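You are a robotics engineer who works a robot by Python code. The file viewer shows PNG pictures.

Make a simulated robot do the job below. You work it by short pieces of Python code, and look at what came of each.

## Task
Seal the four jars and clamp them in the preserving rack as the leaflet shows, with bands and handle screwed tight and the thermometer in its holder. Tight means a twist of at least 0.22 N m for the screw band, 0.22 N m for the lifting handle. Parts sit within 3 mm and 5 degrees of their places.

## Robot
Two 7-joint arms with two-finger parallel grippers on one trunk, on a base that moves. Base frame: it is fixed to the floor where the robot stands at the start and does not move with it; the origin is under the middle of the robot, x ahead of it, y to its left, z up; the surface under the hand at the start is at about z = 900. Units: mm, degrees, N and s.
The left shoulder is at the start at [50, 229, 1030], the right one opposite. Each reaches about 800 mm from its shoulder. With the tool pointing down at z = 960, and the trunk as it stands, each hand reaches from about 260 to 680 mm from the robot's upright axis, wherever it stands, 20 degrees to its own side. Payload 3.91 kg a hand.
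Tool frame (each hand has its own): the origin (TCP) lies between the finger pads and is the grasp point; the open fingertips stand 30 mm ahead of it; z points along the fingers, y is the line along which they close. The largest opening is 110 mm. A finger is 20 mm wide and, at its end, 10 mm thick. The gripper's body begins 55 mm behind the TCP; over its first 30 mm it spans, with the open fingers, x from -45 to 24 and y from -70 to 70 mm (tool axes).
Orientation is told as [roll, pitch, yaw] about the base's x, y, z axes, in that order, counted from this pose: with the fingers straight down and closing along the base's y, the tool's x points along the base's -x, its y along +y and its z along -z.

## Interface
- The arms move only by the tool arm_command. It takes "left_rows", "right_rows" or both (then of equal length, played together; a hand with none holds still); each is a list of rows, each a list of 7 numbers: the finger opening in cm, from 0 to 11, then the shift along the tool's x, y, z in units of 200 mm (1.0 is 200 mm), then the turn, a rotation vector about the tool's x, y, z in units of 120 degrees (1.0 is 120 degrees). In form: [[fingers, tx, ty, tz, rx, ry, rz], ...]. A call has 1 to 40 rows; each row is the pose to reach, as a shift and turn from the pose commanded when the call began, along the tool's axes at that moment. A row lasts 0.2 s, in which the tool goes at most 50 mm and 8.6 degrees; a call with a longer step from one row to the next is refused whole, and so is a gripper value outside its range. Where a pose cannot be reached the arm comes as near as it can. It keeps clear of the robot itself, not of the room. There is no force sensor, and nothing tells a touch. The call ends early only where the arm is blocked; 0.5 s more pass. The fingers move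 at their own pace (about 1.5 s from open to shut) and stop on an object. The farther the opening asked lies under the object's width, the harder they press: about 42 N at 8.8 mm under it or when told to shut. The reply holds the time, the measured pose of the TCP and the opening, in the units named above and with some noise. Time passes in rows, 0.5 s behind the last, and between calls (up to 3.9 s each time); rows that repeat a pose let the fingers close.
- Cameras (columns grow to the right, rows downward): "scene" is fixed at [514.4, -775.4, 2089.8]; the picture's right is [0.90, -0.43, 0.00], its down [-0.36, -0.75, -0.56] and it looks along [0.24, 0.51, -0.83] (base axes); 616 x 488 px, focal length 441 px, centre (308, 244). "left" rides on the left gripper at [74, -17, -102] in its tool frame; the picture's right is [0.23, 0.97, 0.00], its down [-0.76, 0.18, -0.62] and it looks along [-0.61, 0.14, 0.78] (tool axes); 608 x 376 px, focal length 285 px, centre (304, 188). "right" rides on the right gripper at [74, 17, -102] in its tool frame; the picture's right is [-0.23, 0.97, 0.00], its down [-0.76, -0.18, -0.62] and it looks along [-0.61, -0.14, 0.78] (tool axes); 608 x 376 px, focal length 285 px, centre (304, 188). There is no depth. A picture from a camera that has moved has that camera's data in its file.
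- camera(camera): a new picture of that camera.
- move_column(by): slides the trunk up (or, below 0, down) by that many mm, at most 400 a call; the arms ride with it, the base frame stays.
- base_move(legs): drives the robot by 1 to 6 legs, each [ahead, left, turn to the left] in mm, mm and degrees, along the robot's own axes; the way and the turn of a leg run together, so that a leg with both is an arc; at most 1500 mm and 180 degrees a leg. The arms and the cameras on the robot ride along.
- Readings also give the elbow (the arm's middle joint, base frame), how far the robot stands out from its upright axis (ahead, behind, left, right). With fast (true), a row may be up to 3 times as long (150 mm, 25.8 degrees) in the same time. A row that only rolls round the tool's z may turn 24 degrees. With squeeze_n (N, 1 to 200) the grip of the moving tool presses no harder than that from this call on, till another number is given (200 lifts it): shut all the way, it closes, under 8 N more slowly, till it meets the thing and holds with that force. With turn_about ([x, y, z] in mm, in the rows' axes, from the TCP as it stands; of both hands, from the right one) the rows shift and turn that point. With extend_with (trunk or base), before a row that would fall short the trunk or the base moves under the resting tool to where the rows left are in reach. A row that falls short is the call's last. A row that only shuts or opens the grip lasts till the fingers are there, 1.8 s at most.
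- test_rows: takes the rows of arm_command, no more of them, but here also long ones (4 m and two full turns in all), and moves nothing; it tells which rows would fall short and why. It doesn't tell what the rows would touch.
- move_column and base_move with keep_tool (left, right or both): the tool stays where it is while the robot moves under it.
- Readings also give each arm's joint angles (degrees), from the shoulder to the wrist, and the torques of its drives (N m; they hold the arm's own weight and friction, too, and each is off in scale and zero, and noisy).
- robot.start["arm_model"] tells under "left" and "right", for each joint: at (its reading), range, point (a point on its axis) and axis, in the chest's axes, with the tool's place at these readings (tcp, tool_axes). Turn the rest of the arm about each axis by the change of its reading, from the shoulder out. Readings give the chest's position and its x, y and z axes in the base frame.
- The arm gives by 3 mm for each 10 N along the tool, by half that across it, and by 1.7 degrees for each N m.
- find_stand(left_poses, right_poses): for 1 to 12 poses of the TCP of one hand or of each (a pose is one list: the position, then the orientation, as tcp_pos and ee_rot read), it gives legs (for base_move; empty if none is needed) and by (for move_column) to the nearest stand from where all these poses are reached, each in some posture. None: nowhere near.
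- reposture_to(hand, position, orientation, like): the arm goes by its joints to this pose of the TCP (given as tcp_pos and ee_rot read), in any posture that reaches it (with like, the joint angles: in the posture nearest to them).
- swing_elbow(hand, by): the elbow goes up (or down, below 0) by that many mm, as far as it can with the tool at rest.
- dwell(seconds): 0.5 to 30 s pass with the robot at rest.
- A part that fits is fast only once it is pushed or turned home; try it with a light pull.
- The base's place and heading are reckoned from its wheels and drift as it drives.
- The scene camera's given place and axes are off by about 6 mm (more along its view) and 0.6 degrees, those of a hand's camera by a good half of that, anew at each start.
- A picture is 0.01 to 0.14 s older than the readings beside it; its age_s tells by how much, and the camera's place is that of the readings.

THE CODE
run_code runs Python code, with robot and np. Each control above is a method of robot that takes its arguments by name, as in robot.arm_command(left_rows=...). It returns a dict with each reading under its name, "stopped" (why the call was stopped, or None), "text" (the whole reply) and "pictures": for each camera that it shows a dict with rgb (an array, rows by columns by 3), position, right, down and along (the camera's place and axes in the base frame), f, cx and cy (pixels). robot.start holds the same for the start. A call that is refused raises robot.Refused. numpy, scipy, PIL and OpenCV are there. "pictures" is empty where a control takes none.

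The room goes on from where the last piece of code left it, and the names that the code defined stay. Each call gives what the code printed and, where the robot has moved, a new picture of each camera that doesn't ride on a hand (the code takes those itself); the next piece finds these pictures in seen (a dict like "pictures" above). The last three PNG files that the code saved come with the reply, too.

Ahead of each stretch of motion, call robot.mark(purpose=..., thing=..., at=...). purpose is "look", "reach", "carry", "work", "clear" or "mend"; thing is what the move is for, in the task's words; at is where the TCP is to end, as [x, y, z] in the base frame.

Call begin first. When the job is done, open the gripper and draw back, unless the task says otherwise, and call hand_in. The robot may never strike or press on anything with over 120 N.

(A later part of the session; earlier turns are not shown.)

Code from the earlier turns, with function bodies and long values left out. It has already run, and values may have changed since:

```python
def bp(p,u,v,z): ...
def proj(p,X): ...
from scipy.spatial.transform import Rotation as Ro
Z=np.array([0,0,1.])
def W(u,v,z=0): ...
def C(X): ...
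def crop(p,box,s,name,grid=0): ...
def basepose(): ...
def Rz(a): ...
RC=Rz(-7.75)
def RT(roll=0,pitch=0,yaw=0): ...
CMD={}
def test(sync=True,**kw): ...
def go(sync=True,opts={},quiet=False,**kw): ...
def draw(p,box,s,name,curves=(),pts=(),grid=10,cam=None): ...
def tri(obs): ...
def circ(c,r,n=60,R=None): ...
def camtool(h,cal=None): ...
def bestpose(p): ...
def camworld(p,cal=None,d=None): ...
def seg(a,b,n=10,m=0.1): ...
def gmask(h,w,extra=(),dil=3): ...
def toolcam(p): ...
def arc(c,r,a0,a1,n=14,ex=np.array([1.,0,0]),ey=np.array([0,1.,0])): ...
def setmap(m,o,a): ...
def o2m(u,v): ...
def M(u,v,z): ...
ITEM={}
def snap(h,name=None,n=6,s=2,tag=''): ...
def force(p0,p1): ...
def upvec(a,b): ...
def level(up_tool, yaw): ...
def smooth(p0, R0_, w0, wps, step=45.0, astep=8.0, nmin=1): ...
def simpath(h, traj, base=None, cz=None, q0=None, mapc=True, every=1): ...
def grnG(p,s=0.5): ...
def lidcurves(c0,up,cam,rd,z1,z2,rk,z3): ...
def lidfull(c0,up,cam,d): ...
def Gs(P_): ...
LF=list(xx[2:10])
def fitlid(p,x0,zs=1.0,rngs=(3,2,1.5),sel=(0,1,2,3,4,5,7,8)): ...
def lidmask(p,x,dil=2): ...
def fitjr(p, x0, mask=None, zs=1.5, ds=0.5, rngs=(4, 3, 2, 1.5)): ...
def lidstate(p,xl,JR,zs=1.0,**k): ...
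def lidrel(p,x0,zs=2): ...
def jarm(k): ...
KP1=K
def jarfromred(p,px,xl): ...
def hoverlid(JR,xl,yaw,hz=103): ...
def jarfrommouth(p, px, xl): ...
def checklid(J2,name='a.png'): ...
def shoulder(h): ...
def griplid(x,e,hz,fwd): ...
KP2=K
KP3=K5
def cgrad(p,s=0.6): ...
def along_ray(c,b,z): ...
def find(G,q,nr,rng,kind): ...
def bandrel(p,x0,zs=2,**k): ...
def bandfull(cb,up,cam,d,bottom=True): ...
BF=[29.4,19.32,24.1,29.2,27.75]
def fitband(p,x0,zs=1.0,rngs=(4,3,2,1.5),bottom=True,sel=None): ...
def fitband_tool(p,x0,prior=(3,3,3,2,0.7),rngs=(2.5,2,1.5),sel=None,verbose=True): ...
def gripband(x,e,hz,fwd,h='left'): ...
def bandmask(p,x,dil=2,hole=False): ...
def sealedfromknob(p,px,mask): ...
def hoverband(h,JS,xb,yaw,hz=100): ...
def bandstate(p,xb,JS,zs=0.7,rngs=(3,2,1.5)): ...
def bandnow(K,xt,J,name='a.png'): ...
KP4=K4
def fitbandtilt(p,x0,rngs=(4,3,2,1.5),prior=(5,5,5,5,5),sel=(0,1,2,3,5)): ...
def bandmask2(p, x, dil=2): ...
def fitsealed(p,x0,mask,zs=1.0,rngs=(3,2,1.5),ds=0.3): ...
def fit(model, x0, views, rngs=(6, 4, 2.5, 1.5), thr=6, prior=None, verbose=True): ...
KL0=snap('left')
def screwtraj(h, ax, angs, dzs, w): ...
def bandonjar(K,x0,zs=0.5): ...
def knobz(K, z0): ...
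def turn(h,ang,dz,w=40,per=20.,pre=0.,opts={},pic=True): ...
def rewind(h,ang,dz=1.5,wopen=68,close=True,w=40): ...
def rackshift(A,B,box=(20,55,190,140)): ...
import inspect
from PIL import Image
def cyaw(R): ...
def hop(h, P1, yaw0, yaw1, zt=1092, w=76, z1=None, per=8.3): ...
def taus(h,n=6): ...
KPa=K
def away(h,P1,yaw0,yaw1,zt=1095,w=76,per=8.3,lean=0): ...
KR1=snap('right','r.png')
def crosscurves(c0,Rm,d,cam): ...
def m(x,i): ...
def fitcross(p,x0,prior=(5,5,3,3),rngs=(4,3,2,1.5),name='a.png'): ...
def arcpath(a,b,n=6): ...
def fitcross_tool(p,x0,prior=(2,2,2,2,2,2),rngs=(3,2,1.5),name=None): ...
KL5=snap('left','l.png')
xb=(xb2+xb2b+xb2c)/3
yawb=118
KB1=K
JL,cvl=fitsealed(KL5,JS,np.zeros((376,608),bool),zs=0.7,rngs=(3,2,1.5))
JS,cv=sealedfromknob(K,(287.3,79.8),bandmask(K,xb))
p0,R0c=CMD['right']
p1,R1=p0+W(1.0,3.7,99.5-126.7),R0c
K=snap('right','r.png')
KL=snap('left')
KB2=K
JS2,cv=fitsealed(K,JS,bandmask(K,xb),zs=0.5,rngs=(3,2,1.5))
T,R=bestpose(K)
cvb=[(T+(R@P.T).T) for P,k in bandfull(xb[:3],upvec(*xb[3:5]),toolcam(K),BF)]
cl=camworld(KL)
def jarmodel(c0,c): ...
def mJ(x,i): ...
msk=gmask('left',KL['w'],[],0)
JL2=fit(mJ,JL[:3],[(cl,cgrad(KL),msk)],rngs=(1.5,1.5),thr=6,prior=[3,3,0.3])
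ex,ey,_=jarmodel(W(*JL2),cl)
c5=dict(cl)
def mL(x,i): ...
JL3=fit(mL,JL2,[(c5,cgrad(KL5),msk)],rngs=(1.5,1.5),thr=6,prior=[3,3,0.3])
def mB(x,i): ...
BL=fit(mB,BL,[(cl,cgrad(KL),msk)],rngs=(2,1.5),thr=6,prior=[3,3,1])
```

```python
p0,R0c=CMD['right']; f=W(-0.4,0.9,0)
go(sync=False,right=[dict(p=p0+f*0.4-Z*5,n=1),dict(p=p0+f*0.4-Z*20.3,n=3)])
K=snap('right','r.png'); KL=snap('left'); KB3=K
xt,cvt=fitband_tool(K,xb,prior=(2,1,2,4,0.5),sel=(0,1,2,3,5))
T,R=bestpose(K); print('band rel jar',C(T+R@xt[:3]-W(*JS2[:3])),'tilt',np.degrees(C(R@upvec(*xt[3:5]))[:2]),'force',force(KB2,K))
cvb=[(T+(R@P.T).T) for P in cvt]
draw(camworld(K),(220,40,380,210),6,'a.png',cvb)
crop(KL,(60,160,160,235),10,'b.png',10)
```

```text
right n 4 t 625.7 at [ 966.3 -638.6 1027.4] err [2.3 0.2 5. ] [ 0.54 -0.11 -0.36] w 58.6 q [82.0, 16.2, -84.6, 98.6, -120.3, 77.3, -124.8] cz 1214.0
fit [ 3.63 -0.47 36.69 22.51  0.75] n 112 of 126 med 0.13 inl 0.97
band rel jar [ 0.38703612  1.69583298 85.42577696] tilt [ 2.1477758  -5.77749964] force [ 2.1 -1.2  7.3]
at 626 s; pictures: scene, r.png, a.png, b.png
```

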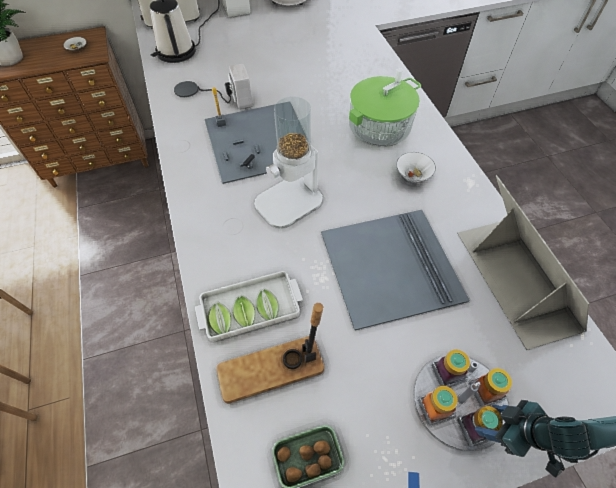

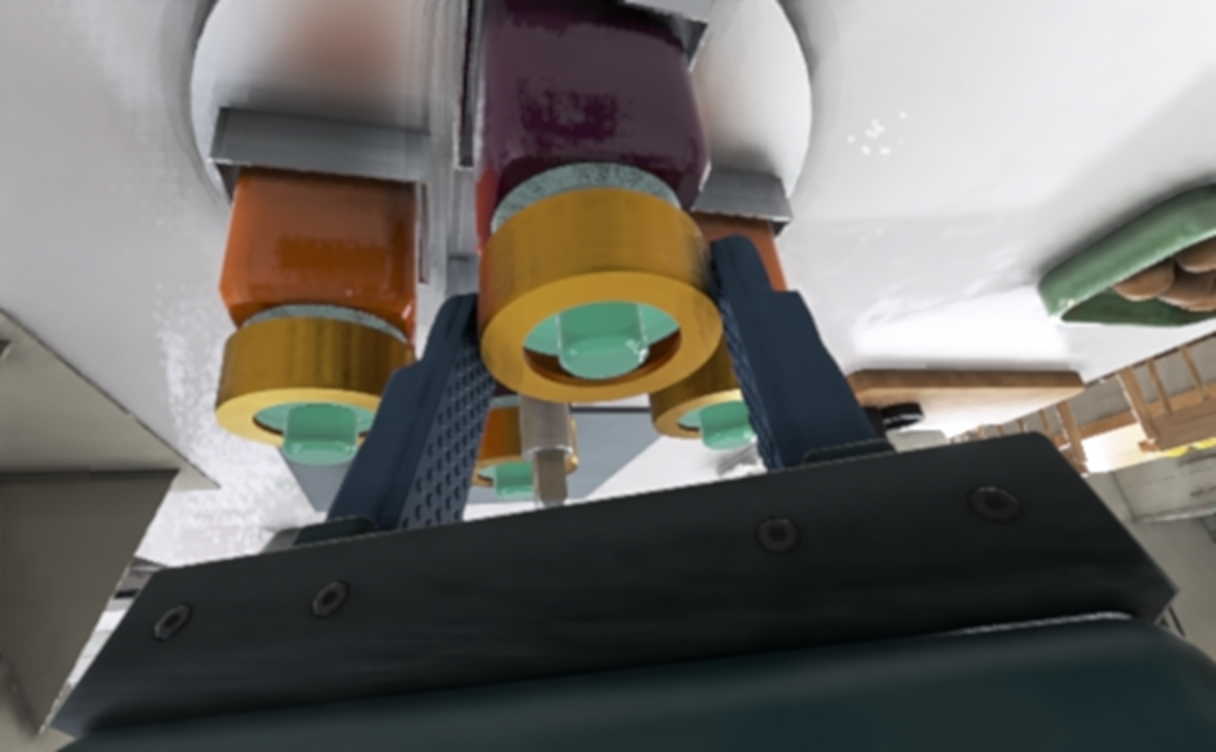

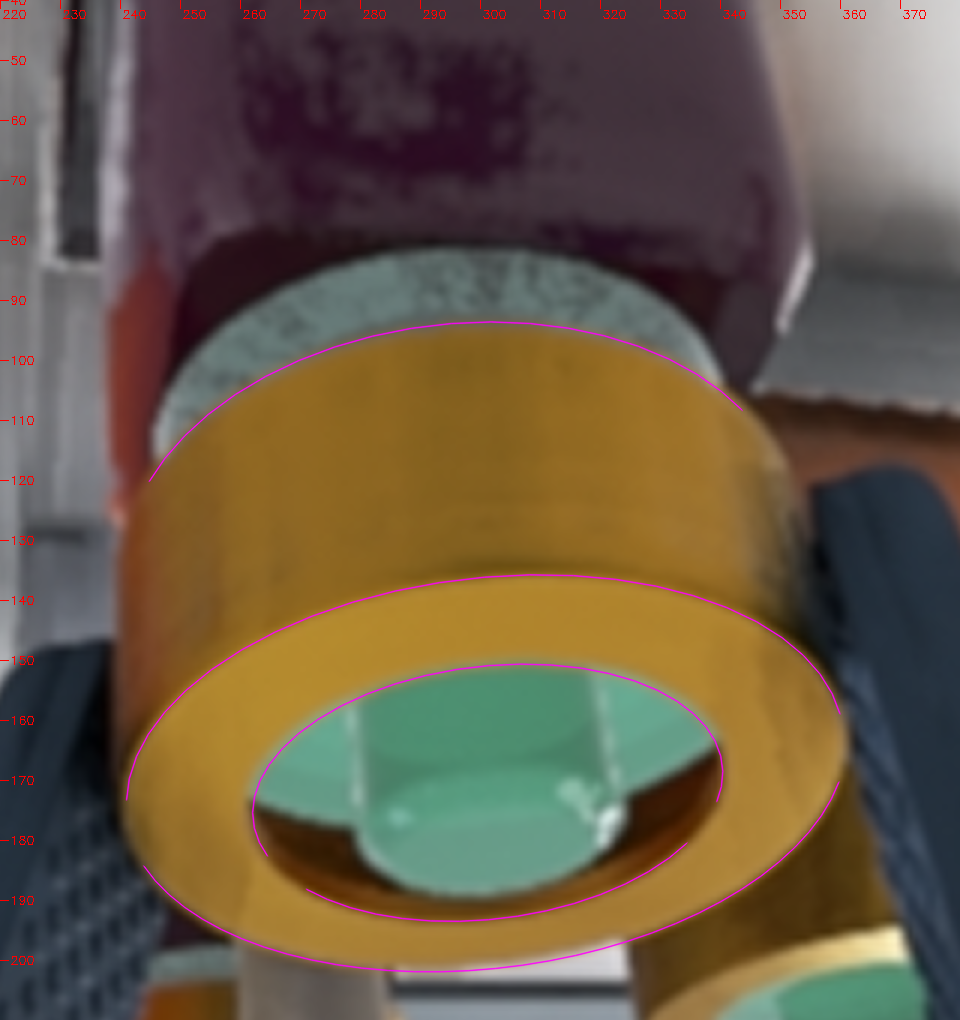

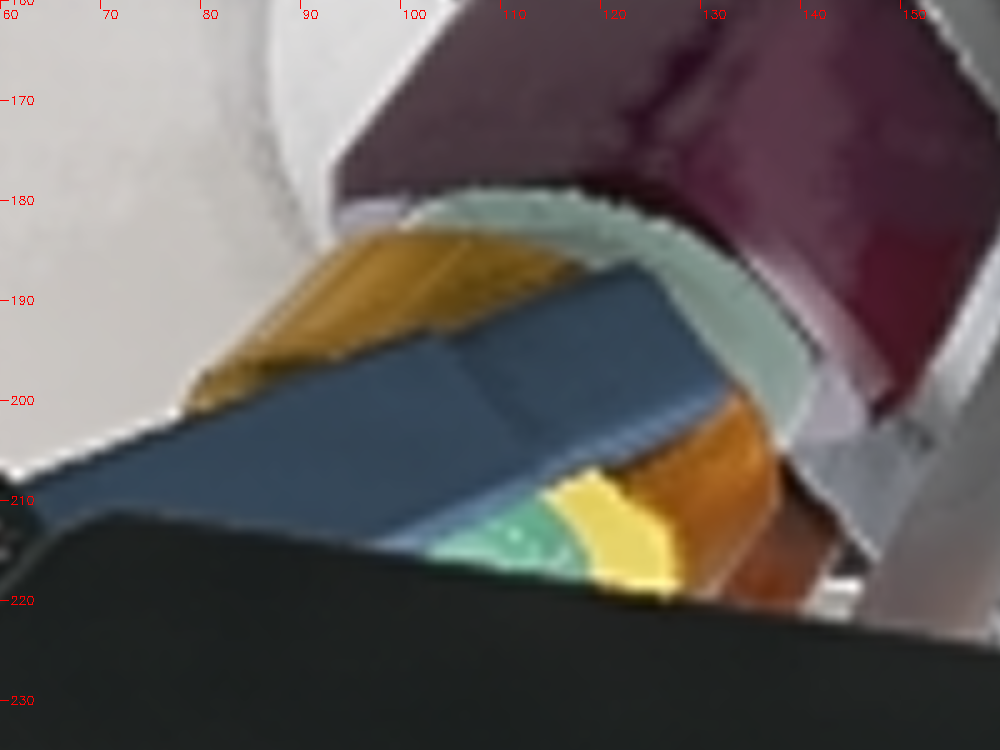

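```python
T2,R2=bestpose(KB2); f=W(-0.5,0.87,0)
tgt=T2+R2@xb[:3]+f*1.8; tgt[2]=JS2[2]
nat=W(0.4,0.5,0.6); p0,R0c=CMD['right']
Rn=level(upvec(xt[3],xb[4]),yawb)
pa=tgt+Z*85.6-R0c@xt[:3]-nat+f*0.8; pb=tgt+Z*84-Rn@xt[:3]-nat; pc_=tgt+Z*80.5-Rn@xt[:3]-nat
print(C(p0),C(pa),C(pb),C(pc_))
robot.mark(purpose='mend',thing='last screw band',at=[float(v) for v in pc_])
go(sync=False,right=[dict(p=pa,n=2),dict(p=pb,R=Rn,n=2),dict(p=pc_,n=1)])
K=snap('right','r.png'); KL=snap('left'); KB4=K
xt2,cvt=fitband_tool(K,xt,prior=(2,1,2,4,0.5),sel=(0,1,2,3,5))
T,R=bestpose(K); print('band rel jar',C(T+R@xt2[:3]-W(*JS2[:3])),'tilt',np.degrees(C(R@upvec(*xt2[3:5]))[:2]),'force',force(KB2,K))
cvb=[(T+(R@P.T).T) for P in cvt]
draw(camworld(K),(220,40,380,210),6,'a.png',cvb)
crop(KL,(60,160,160,235),10,'b.png',10)
```

```text
[ 964.07437311 -638.77905714 1022.41867388] [ 963.63551355 -638.37158591 1026.8926723 ] [ 962.42454317 -636.03960767 1026.52051059] [ 962.42454317 -636.03960767 1023.02051059]
right n 5 t 626.9 at [ 963.4 -635.6 1024.7] err [1.  0.5 1.7] [-0.02  0.01  0.01] w 58.2 q [83.0, 13.7, -84.0, 93.1, -113.9, 80.0, -128.9] cz 1213.2
fit [ 3.53 -0.51 36.84 22.46  0.77] n 117 of 126 med 0.19 inl 0.95
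band rel jar [-0.8870134   1.27071597 81.53325644] tilt [-0.357518   -0.39005635] force [1.9 0.1 2.7]
at 627 s; pictures: scene, r.png, a.png, b.png
```

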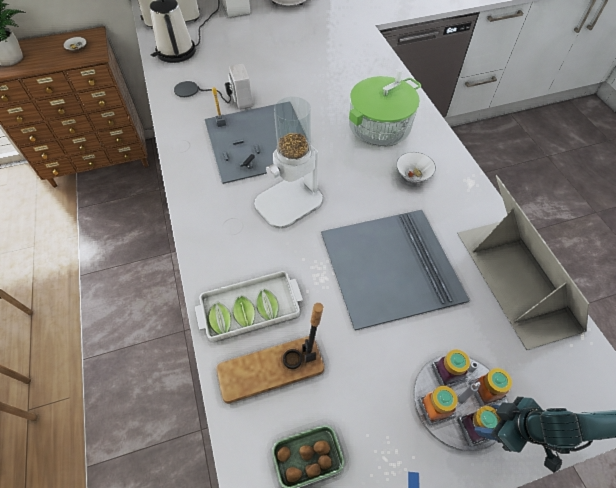

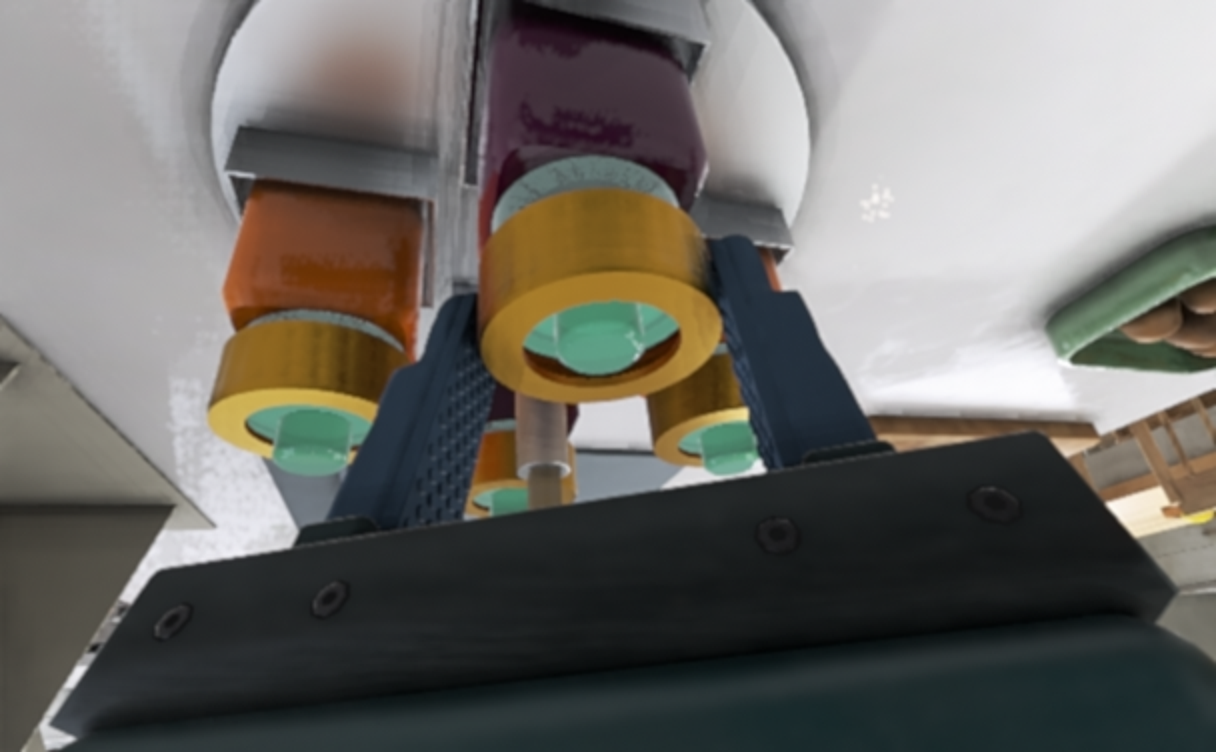

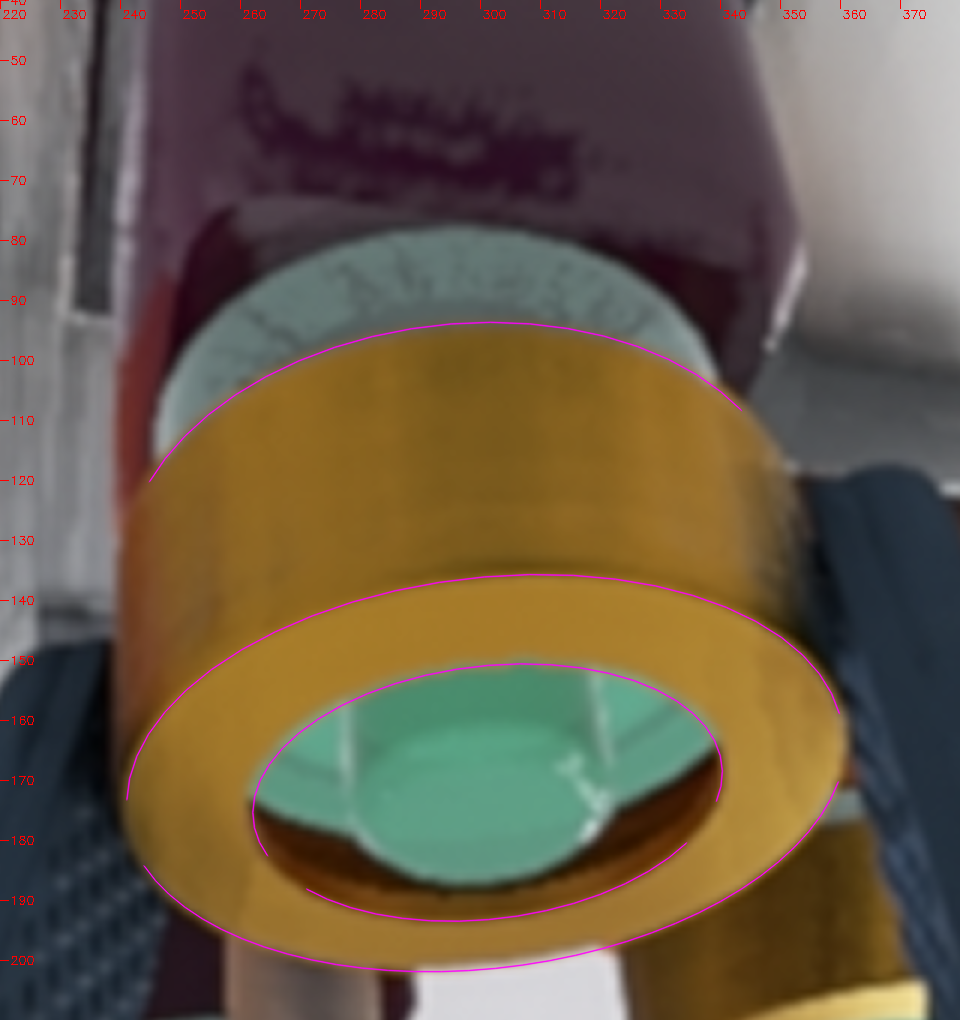

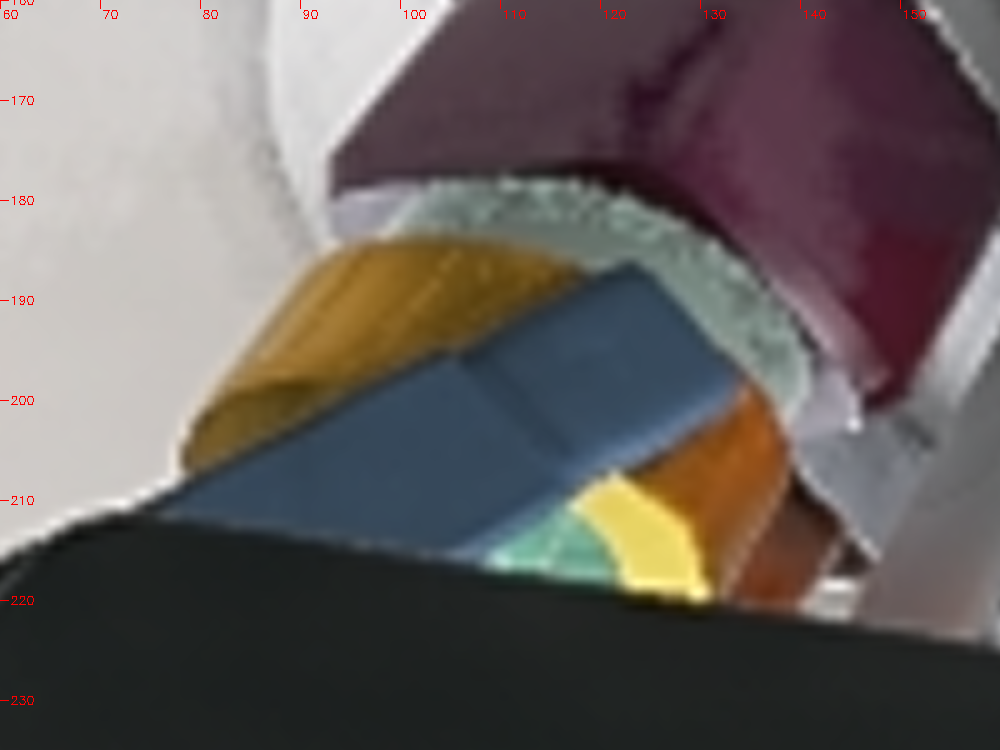

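```python
Bc=T+R@xt2[:3]; print(C(Bc))
P=W(*C(Bc)[:2],1022.8)-W(0.5,0.4,0)
robot.mark(purpose='reach',thing='last screw band',at=[float(v) for v in P])
p0,R0c=CMD['right']
go(sync=False,opts=dict(squeeze_n=40),right=[dict(w=72,n=1),dict(p=P,R=RT(0,0,112),n=3)])
K=snap('right'); x2,cv,xt=bandonjar(K,[*C(Bc)[:2],988.7])
draw(camworld(K),(210,50,410,230),4,'a.png',cv)
```

```text
[ 958.17234345 -626.07843015  989.36779282]
right n 4 t 628.4 at [ 956.6 -626.3 1022.2] err [-1.1  0.2 -0.6] [-0.13  0.06  0.05] w 72.4 q [85.4, 1.0, -82.7, 66.2, -97.0, 94.7, -138.0] cz 1213.2
fit [ 958.3  -627.78  989.7 ] n 110 of 126 med 0.31 inl 0.84
band in tool [ 2.06 -0.5  33.11]
at 628 s; pictures: scene, a.png
```

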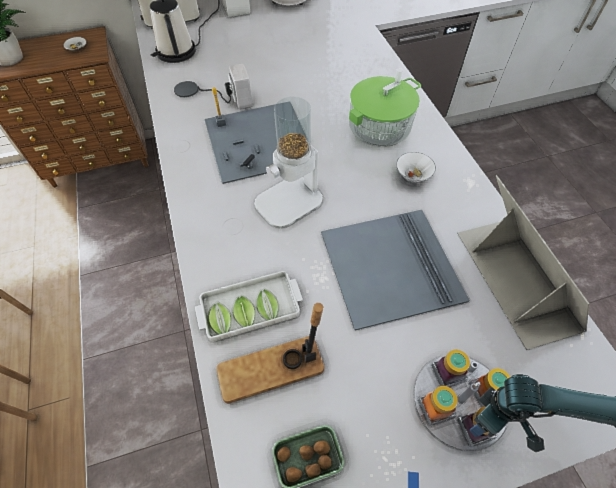

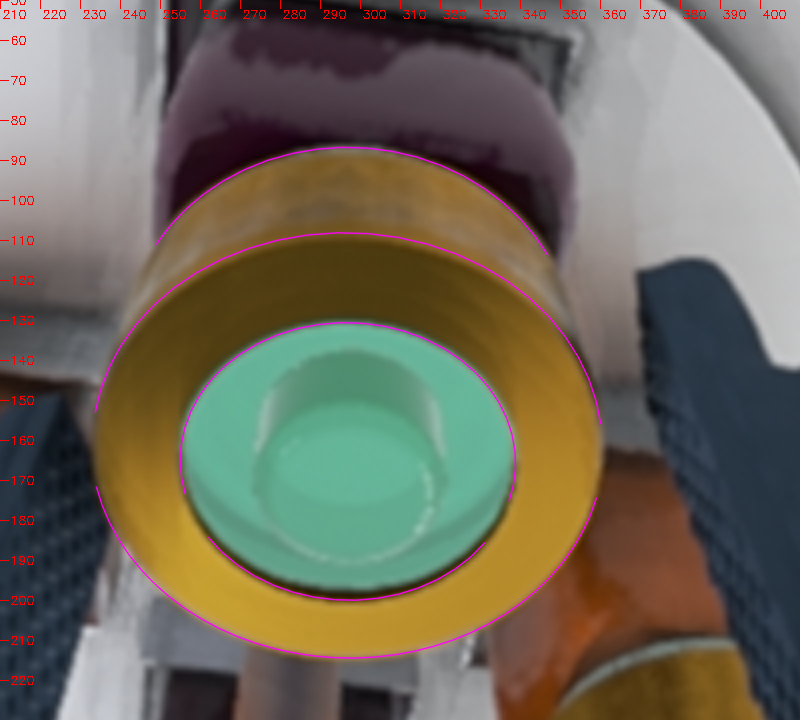

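```python
p0,R0c=CMD['right']; P=p0+R0c@np.array([1.9,-0.5,0])
go(sync=False,right=[dict(p=P,w=66,n=1),dict(w=40,n=3)])
K=snap('right'); x4,cv,xt=bandonjar(K,x2); print(K['w'],K['tau']); KL6=snap('left')
if np.abs(xt[:2]).max()<1.5 and 56<K['w']<60:
    robot.mark(purpose='work',thing='last screw band',at=[float(v) for v in P-Z*6])
    K=turn('right',300,-3.3,pre=-2); KPd=K
    x4b,cv,xt=bandonjar(K,[x4[0],x4[1],x4[2]-3.3]); 
    if x4[2]-x4b[2]>2.2 and K['tau'][6]<0.25:
        K=rewind('right',290)
        x4,cv,xt=bandonjar(K,x4b); print(K['w'],K['tau'],K['q']); KPe=K
        if np.abs(xt[:2]).max()<1.8 and 56<K['w']<60:
            K=turn('right',248,-2.8,pre=-1.2)
            x4b,cv,xt=bandonjar(K,[x4[0],x4[1],x4[2]-2.8]); 
draw(camworld(K),(210,50,410,230),4,'a.png',cv)
KL=snap('left'); print(rackshift(KL6,KL,(150,130,235,210)))
```

```text
right n 4 t 629.5 at [ 958.9 -627.6 1022. ] err [ 0.   0.4 -0.8] [-0.   -0.    0.05] w 57.9 q [85.4, 1.4, -82.8, 66.9, -97.1, 94.7, -137.7] cz 1213.2
fit [ 959.65 -627.76  989.72] n 102 of 126 med 0.32 inl 0.83
band in tool [ 1.23 -0.01 33.08]
57.9 [15.1  -0.81  4.28  1.1   0.13  0.13  0.06]
q7 160.0 tau [13.03 -2.15  3.5   2.77  0.47  0.12  0.14] z 1019.6 err [0.4 1.6 2.1] [ 0.19 -0.05  0.05] w 57.9 t 633.2
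fit [ 960.47 -626.91  986.52] n 104 of 126 med 0.36 inl 0.8
band in tool [ 0.96 -0.15 33.35]
right n 20 t 637.8 at [ 959.8 -626.7 1020. ] err [0.9 1.4 1. ] [ 0.2   0.04 -0.05] w 58.1 q [86.4, 1.8, -85.2, 67.5, -95.2, 92.8, -127.3] cz 1213.2
fit [ 959.99 -627.14  986.5 ] n 109 of 126 med 0.35 inl 0.83
band in tool [-0.22 -0.09 33.2 ]
58.1 [15.41 -1.56  5.03  1.07  0.27 -0.11 -0.02] [86.4, 1.8, -85.2, 67.5, -95.2, 92.8, -127.3]
q7 118.4 tau [12.96 -2.17  3.68  2.12  0.24 -0.3   0.2 ] z 1017.9 err [2.  0.3 2.9] [-0.22  0.    0.35] w 58.1 t 641.1
fit [ 960.06 -627.69  983.23] n 99 of 126 med 0.37 inl 0.79
band in tool [-0.54 -0.35 34.  ]
(0.54, -0.05)
at 641 s; pictures: scene, a.png
```

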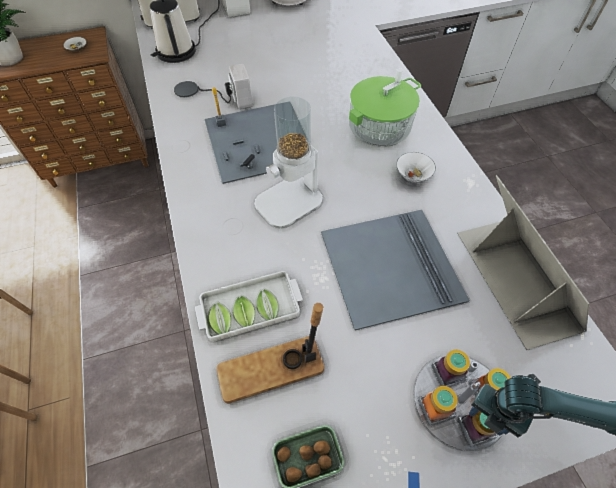

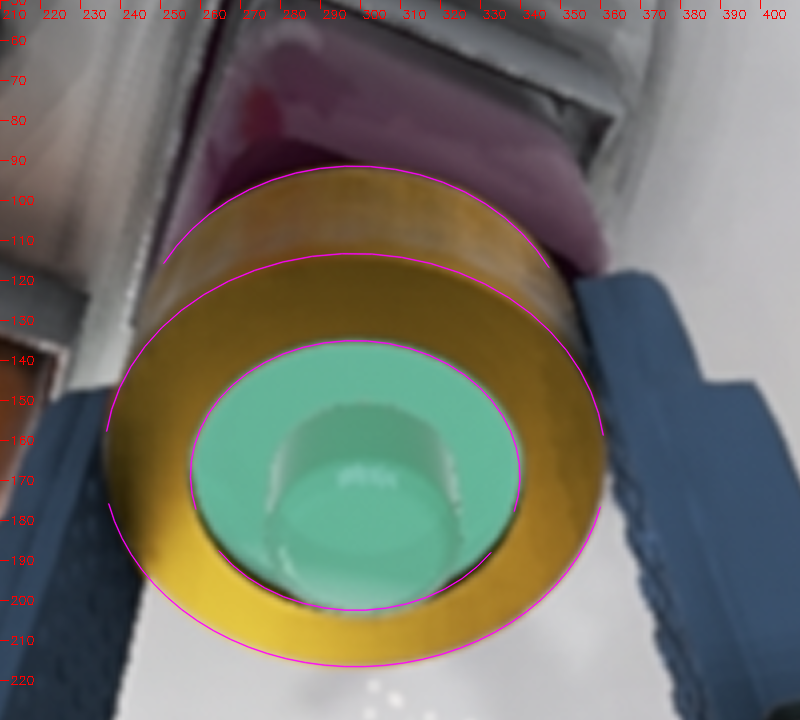

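```python
K=turn('right',8,0)
x4b,cv,xt=bandonjar(K,x4b); KL=snap('left'); print(rackshift(KL6,KL,(150,130,235,210)))
```

```text
q7 125.4 tau [12.82 -1.8   3.57  1.47  0.59 -0.02  0.81] z 1017.9 err [2.  0.1 2.9] [ 0.   -0.    1.45] w 58.1 t 641.7
fit [ 959.71 -627.95  983.34] n 98 of 126 med 0.26 inl 0.82
band in tool [-0.56 -0.33 34.15]
(0.22, -0.03)
at 642 s; pictures: scene
```

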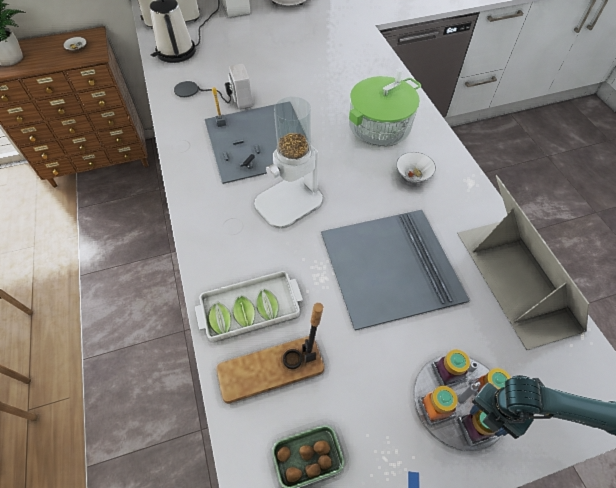

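```python
ims=[]
def postcrop(p,X,r=32,s=7):
    c=camworld(p); q=proj(c,X); b=(int(q[0]-r),int(q[1]-r),int(q[0]+r),int(q[1]+r)); return crop(p,b,s,None,10)
row1=np.hstack([postcrop(p,W(986.5,-562.5,1036)) for p in (KPa,KR1,KL0)])
for nme in ['KP1','KP2','KP3','KP4']:
    p=globals()[nme]; print(nme,p['t'],C(p['tcp']),C(camworld(p)['position']))
row2=np.hstack([postcrop(p,W(959.5,-553,1036)) for p in (KB1,KB2,KB3)])
Image.fromarray(np.vstack([row1,row2])).save('a.png')
Image.fromarray(np.vstack([np.hstack([KP1['rgb'],KP2['rgb']]),np.hstack([KP3['rgb'],KP4['rgb']])])).save('b.png')
```

```text
KP1 408.9 [1065.24137736 -545.1304871  1089.9       ] [1084.36416902 -624.07204679 1181.52931714]
KP2 423.9 [ 911.84009902 -555.51161448 1088.4       ] [ 930.03256379 -649.33750476 1164.27998057]
KP3 445.7 [ 987.10127283 -662.84295061 1101.1       ] [1002.01898264 -760.00498237 1173.11685999]
KP4 460.4 [ 989.39209474 -498.73505277 1023.9       ] [1000.74672264 -600.98927556 1090.76744305]
at 642 s; pictures: a.png, b.png
```

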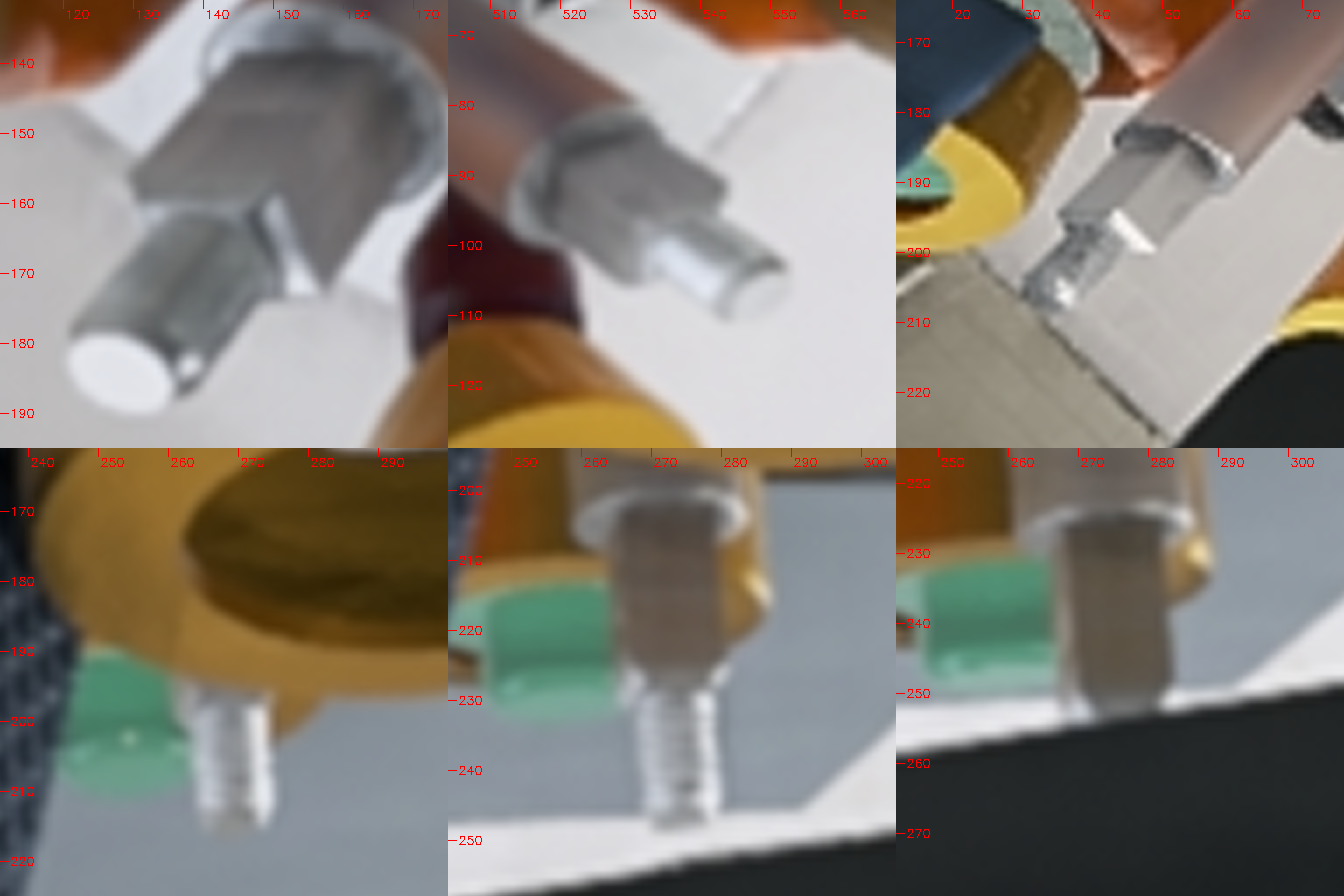

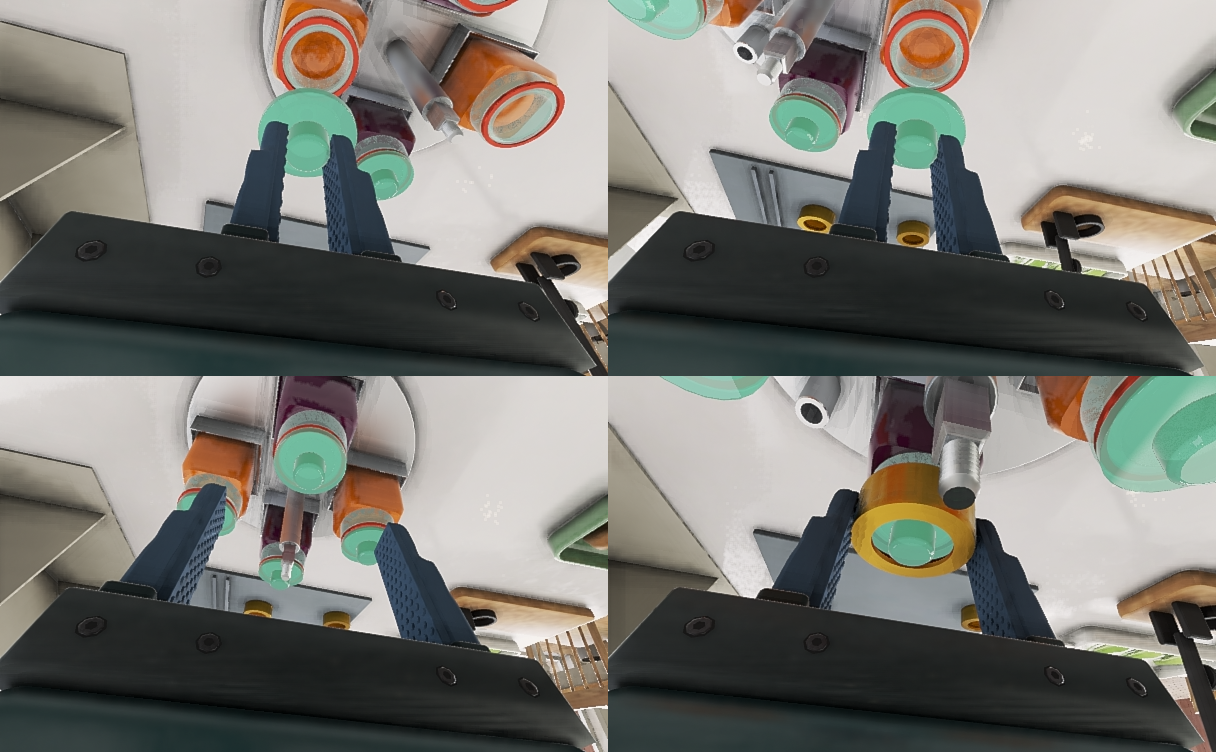

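```python
def postcurves(c0,yaw,d,cam,body=True):
    R0_,z0,s,z1,r,z2,rt=d
    ex=cam['position']-c0; ex[2]=0; D=np.linalg.norm(ex); ex/=D; ey=np.cross(Z,ex); c0=c0*np.array([1,1,0])
    sil=lambda rr,h0,h1,sg,n=8:(seg(c0+Z*h0+rr*(sg*ey*np.sqrt(1-(rr/D)**2)+ex*rr/D),c0+Z*h1+rr*(sg*ey*np.sqrt(1-(rr/D)**2)+ex*rr/D),n),'edge')
    out=[sil(r,z1+4,z2-1,1),sil(r,z1+4,z2-1,-1),(circ(c0+Z*z2,rt,16),'edge'),(arc(c0+Z*z0,R0_,-100,100,20,ex,ey),'edge')]
    if body: out+=[sil(R0_,z0-40,z0-2,1,12),sil(R0_,z0-40,z0-2,-1,12)]
    Q=RC@Rz(yaw); cs=[Q@np.array([a*s,b*s,0]) for a,b in((1,1),(-1,1),(-1,-1),(1,-1))]
    ang=[np.arctan2(k@ey,D-k@ex) for k in cs]
    for i in (int(np.argmax(ang)),int(np.argmin(ang))): out.append((seg(c0+cs[i]+Z*(z0+6),c0+cs[i]+Z*z1,8),'edge'))
    nf=sorted(range(4),key=lambda i:-(cs[i]+cs[(i+1)%4])@ex)
    for j,i in enumerate(nf[:2]):
        vis=((cs[i]+cs[(i+1)%4])@ex)/(2*s)>0.35
        o=Z*(0 if vis else 1e4)
        out+=[(seg(c0+cs[i]+Z*z1+o,c0+cs[(i+1)%4]+Z*z1+o,6),'edge'),(seg(c0+cs[i]+Z*z0+o,c0+cs[(i+1)%4]+Z*z0+o,6),'edge')]
    return out
va=[KPa,KR1,KP4,KP2]; ca=[camworld(p) for p in va]
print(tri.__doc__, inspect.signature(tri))
for p,c,px in zip(va,ca,[(128,184),(547.7,106.7),(350,119.5),(154.5,79)]): print(C(bp(c,*px,1050)).round(1))
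```

```text
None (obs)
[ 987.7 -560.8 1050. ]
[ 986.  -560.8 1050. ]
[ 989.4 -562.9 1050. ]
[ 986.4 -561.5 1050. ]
at 642 s; pictures: none, as the robot has not moved
```

```python
def m(x,i):
    u,v,dz=x[8+3*i:11+3*i]; d=np.array(x[1:8]); d[[1,3,5]]+=dz
    return postcurves(W(u,v,0),x[0],d,ca[i])
x0=[0,9,1020,5,1036,4,1050,3.2, 987.5,-561.5,0, 986,-561.5,0, 989.4,-562.9,0, 986.4,-561.5,0]
xp=fit(m,x0,[(c,cgrad(p),gmask(p['h'],p['w'],[],1)) for p,c in zip(va,ca)],rngs=(4,3,2,1.5,1.5),thr=6,prior=[3,2,3,1,3,1,3,1]+[3,3,0.7]*4)
ims=[]
for i,(p,c) in enumerate(zip(va,ca)):
    q=proj(c,W(xp[8+3*i],xp[9+3*i],1036)); r=75 if i==2 else 37.5; s=4 if i==2 else 8
    ims.append(draw(c,(int(q[0]-r),int(q[1]-r),int(q[0]-r)+int(2*r),int(q[1]-r)+int(2*r)),s,None,[P for P,k in m(xp,i)]))
Image.fromarray(np.vstack([np.hstack(ims[:2]),np.hstack(ims[2:])])).save('a.png')
```

```text
fit [  -1.19    9.11 1018.05    5.08 1035.38    3.98 1050.73    3.01  987.72 -560.51   -0.7   986.05 -560.51    0.45  989.21 -563.17    0.34  985.43
 -561.58   -0.19] n 362 of 468 med 0.24 inl 0.91
at 642 s; pictures: a.png
```

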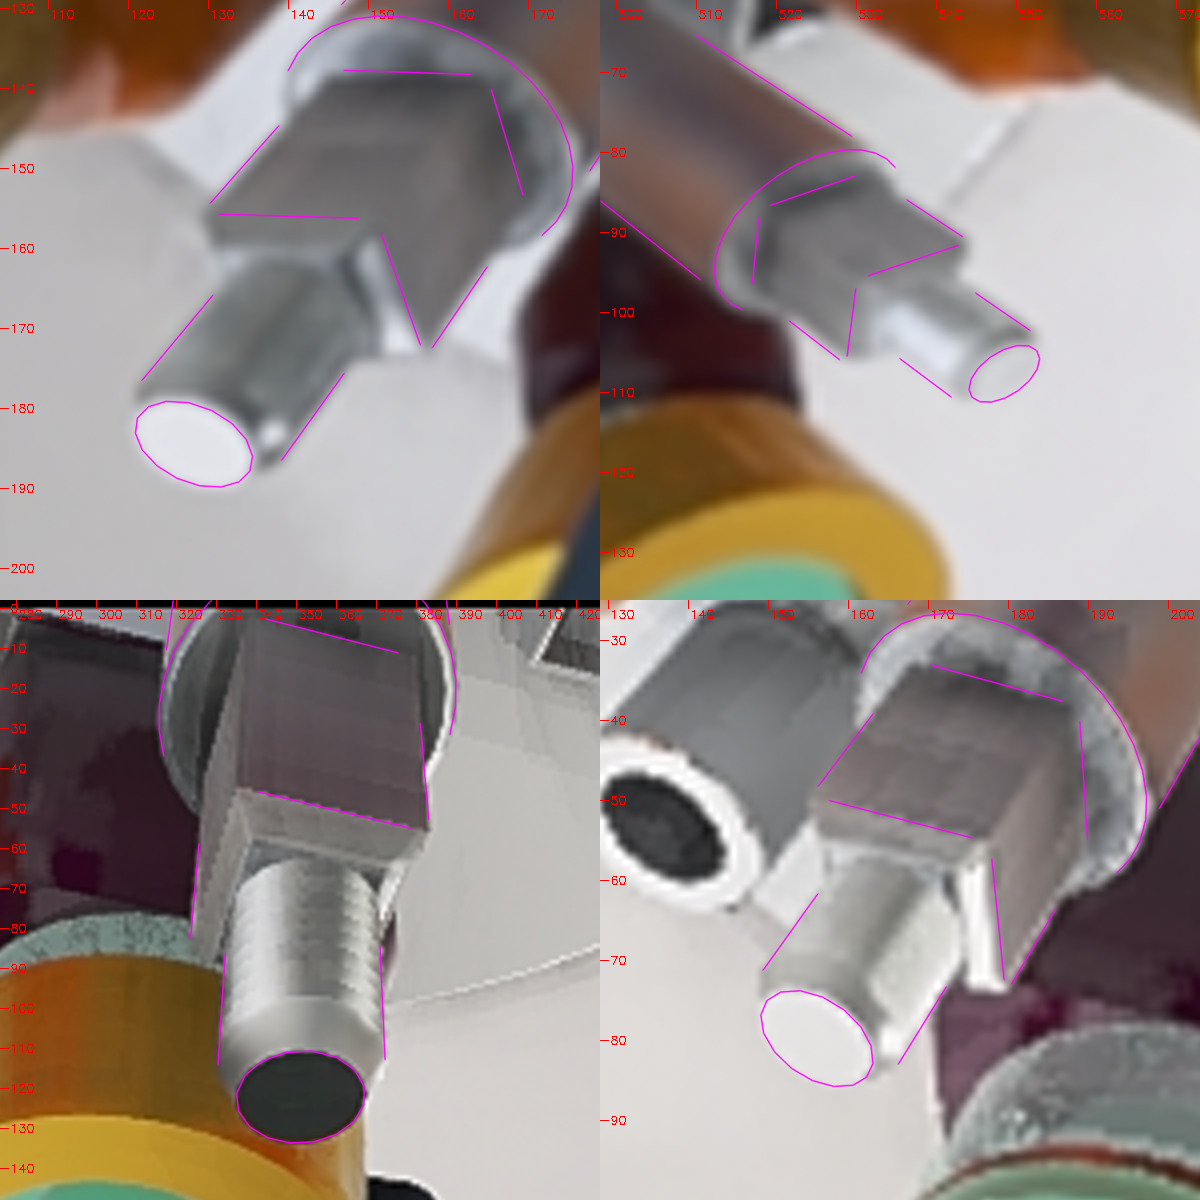

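```python
PD=np.array([9.1,1018.3,5.05,1035.4,4.0,1050.7,3.0])
setmap(jarm('-v'),[959.7,-627.5],0.47); post=M(*ITEM['rack'],1050.7); print(C(post), o2m(*C(basepose()[:2])))
def camat(h,T,R):
    c=camtool(h); q=dict(c); q['position']=T+R@c['position']
    for k in('right','down','along'): q[k]=R@c[k]
    return q
mR=gmask('right',50,[],2)
for du,dv,z,yaw,ln in [(220,-110,1140,100,12),(230,-90,1130,105,15),(240,-90,1130,110,15),(240,-110,1130,110,20),(250,-80,1120,110,20),(230,-120,1130,100,20)]:
    T=post*np.array([1,1,0])+W(du,dv,z); c=camat('right',T,RT(0,-ln,yaw)); q=proj(c,post); d=C(c['position']-post)
    print((du,dv,z,yaw,ln),q.round(),'hidden' if (0<=q[0]<608 and 0<=q[1]<376 and mR[int(q[1]),int(q[0])]) else '',d.round(),'el',np.degrees(np.arctan2(d[2],np.hypot(*d[:2]))).round(),'az',np.degrees(np.arctan2(d[1],d[0])).round())
```

```text
[ 959.0913407  -553.30249644 1050.7       ] [ 1129.94240653 -1102.68731436]
(220, -110, 1140, 100, 12) [536. 170.]  [ 217. -206.  171.] el 30.0 az -43.0
(230, -90, 1130, 105, 15) [541. 169.]  [ 237. -190.  156.] el 27.0 az -39.0
(240, -90, 1130, 110, 15) [528. 182.]  [ 256. -189.  156.] el 26.0 az -36.0
(240, -110, 1130, 110, 20) [508. 178.]  [ 258. -215.  147.] el 24.0 az -40.0
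(250, -80, 1120, 110, 20) [546. 169.]  [ 268. -185.  137.] el 23.0 az -35.0
(230, -120, 1130, 100, 20) [539. 159.]  [ 229. -226.  147.] el 25.0 az -45.0
at 642 s; pictures: none, as the robot has not moved
```

```python
Pr=post*np.array([1,1,0])+W(220,-110,1140); y0=cyaw(CMD['right'][1]); print(y0)
trr=away('right',Pr,y0,100,lean=12,w=60); trr=[(p,R,76 if i<10 else 50) for i,(p,R,w) in enumerate(trr)]
Pl=post*np.array([1,1,0])+W(-52,-45,1116); Rl=RT(0,0,90.4)
trl=smooth(*CMD['left'],10,[dict(p=Pl+W(-70,-55,20),R=RT(0,-2,83),step=35),dict(p=Pl,R=Rl,step=25)])
trl=[(*CMD['left'],10)]*(len(trr)+2-len(trl))+trl
print(len(trr),len(trl)); simpath('right',trr,every=8); simpath('left',trl[-12:],every=3)
print([round(np.linalg.norm(a[0]-b[0])) for a,b in zip(trr+[trr[-1]]*2,trl)])
t=test(sync=False,right=trr,left=trl)
```

```text
-153.99999999999997
33 35
0 [ 959. -628. 1015.] [  78.   -0.  -73.   67. -108.  101.  127.] 0.0 [235. 115.  49.  24. 101.]
8 [ 959. -628. 1084.] [  86.   -1.  -72.   66. -101.  105.   70.] 0.0 [232. 179. 105. 102. 125.]
16 [1017. -637. 1110.] [ 89.   8. -73.  74. -95. 109.   5.] 0.0 [233. 208. 140. 134. 146.]
24 [1123. -654. 1130.] [ 92.  27. -73.  94. -95. 112. -60.] 0.0 [278. 212. 182. 165. 216.]
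32 [1179. -663. 1140.] [  90.   43.  -69.  106.  -94.  102. -129.] 0.0 [346. 222. 172. 149. 247.]
0 [ 683. -768. 1147.] [  96.   76.  -71.  122.  -78.  104. -155.] 0.0 [515. 406. 356. 331. 419.]
3 [ 741. -726. 1146.] [  96.   62.  -73.  115.  -81.  105. -142.] 0.0 [503. 349. 293. 265. 355.]
6 [ 815. -670. 1139.] [  96.   44.  -77.  101.  -84.  104. -130.] 0.0 [447. 280. 215. 187. 277.]
9 [ 875. -624. 1128.] [  96.   30.  -80.   86.  -87.  103. -126.] 0.0 [380. 232. 160. 135. 222.]
11 [ 907. -598. 1116.] [  95.   22.  -81.   75.  -88.  102. -125.] 0.0 [343. 207. 131. 111. 193.]
[336, 336, 335, 333, 329, 325, 321, 318, 316, 315, 317, 321, 327, 334, 342, 351, 361, 372, 383, 395, 407, 419, 431, 443, 454, 431, 410, 390, 372, 354, 338, 322, 307, 293, 281]
35 rows: every row is in reach
at 642 s; pictures: scene
```

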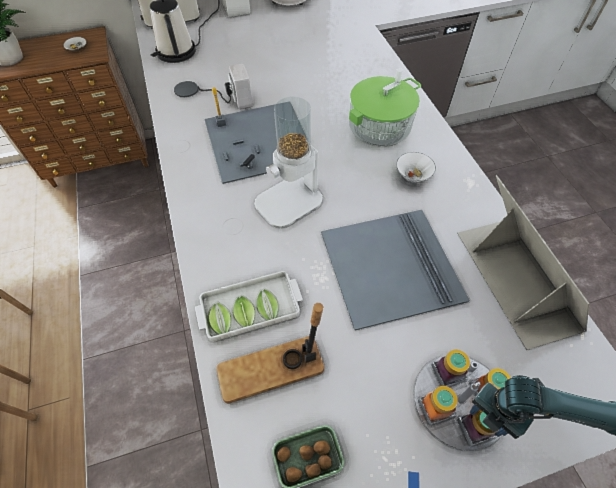

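```python
robot.mark(purpose='clear',thing='last screw band',at=[float(v) for v in Pr])
go(sync=False,right=trr)
KR7=snap('right')
robot.mark(purpose='carry',thing='blue cross',at=[float(v) for v in post*np.array([1,1,0])+Z*1056])
go(sync=False,left=trl[-11:])
KC1=snap('left','l.png'); KR8=snap('right','r.png')
```

```text
right n 33 t 649.0 at [1178.8 -662.8 1139.7] err [-0.2  0.5 -0.3] [-0.2  -0.03 -0.25] w 50.0 q [101.7, 44.5, -83.6, 105.3, -87.2, 94.4, -129.2] cz 1210.7
left n 11 t 651.8 at [ 909.9 -597.9 1117.8] err [2.8 0.4 1.8] [-0.    0.1   0.25] w 25.6 q [97.7, 21.4, -84.3, 74.6, -85.3, 100.2, -124.8] cz 1211.0
at 652 s; pictures: scene, l.png, r.png
```

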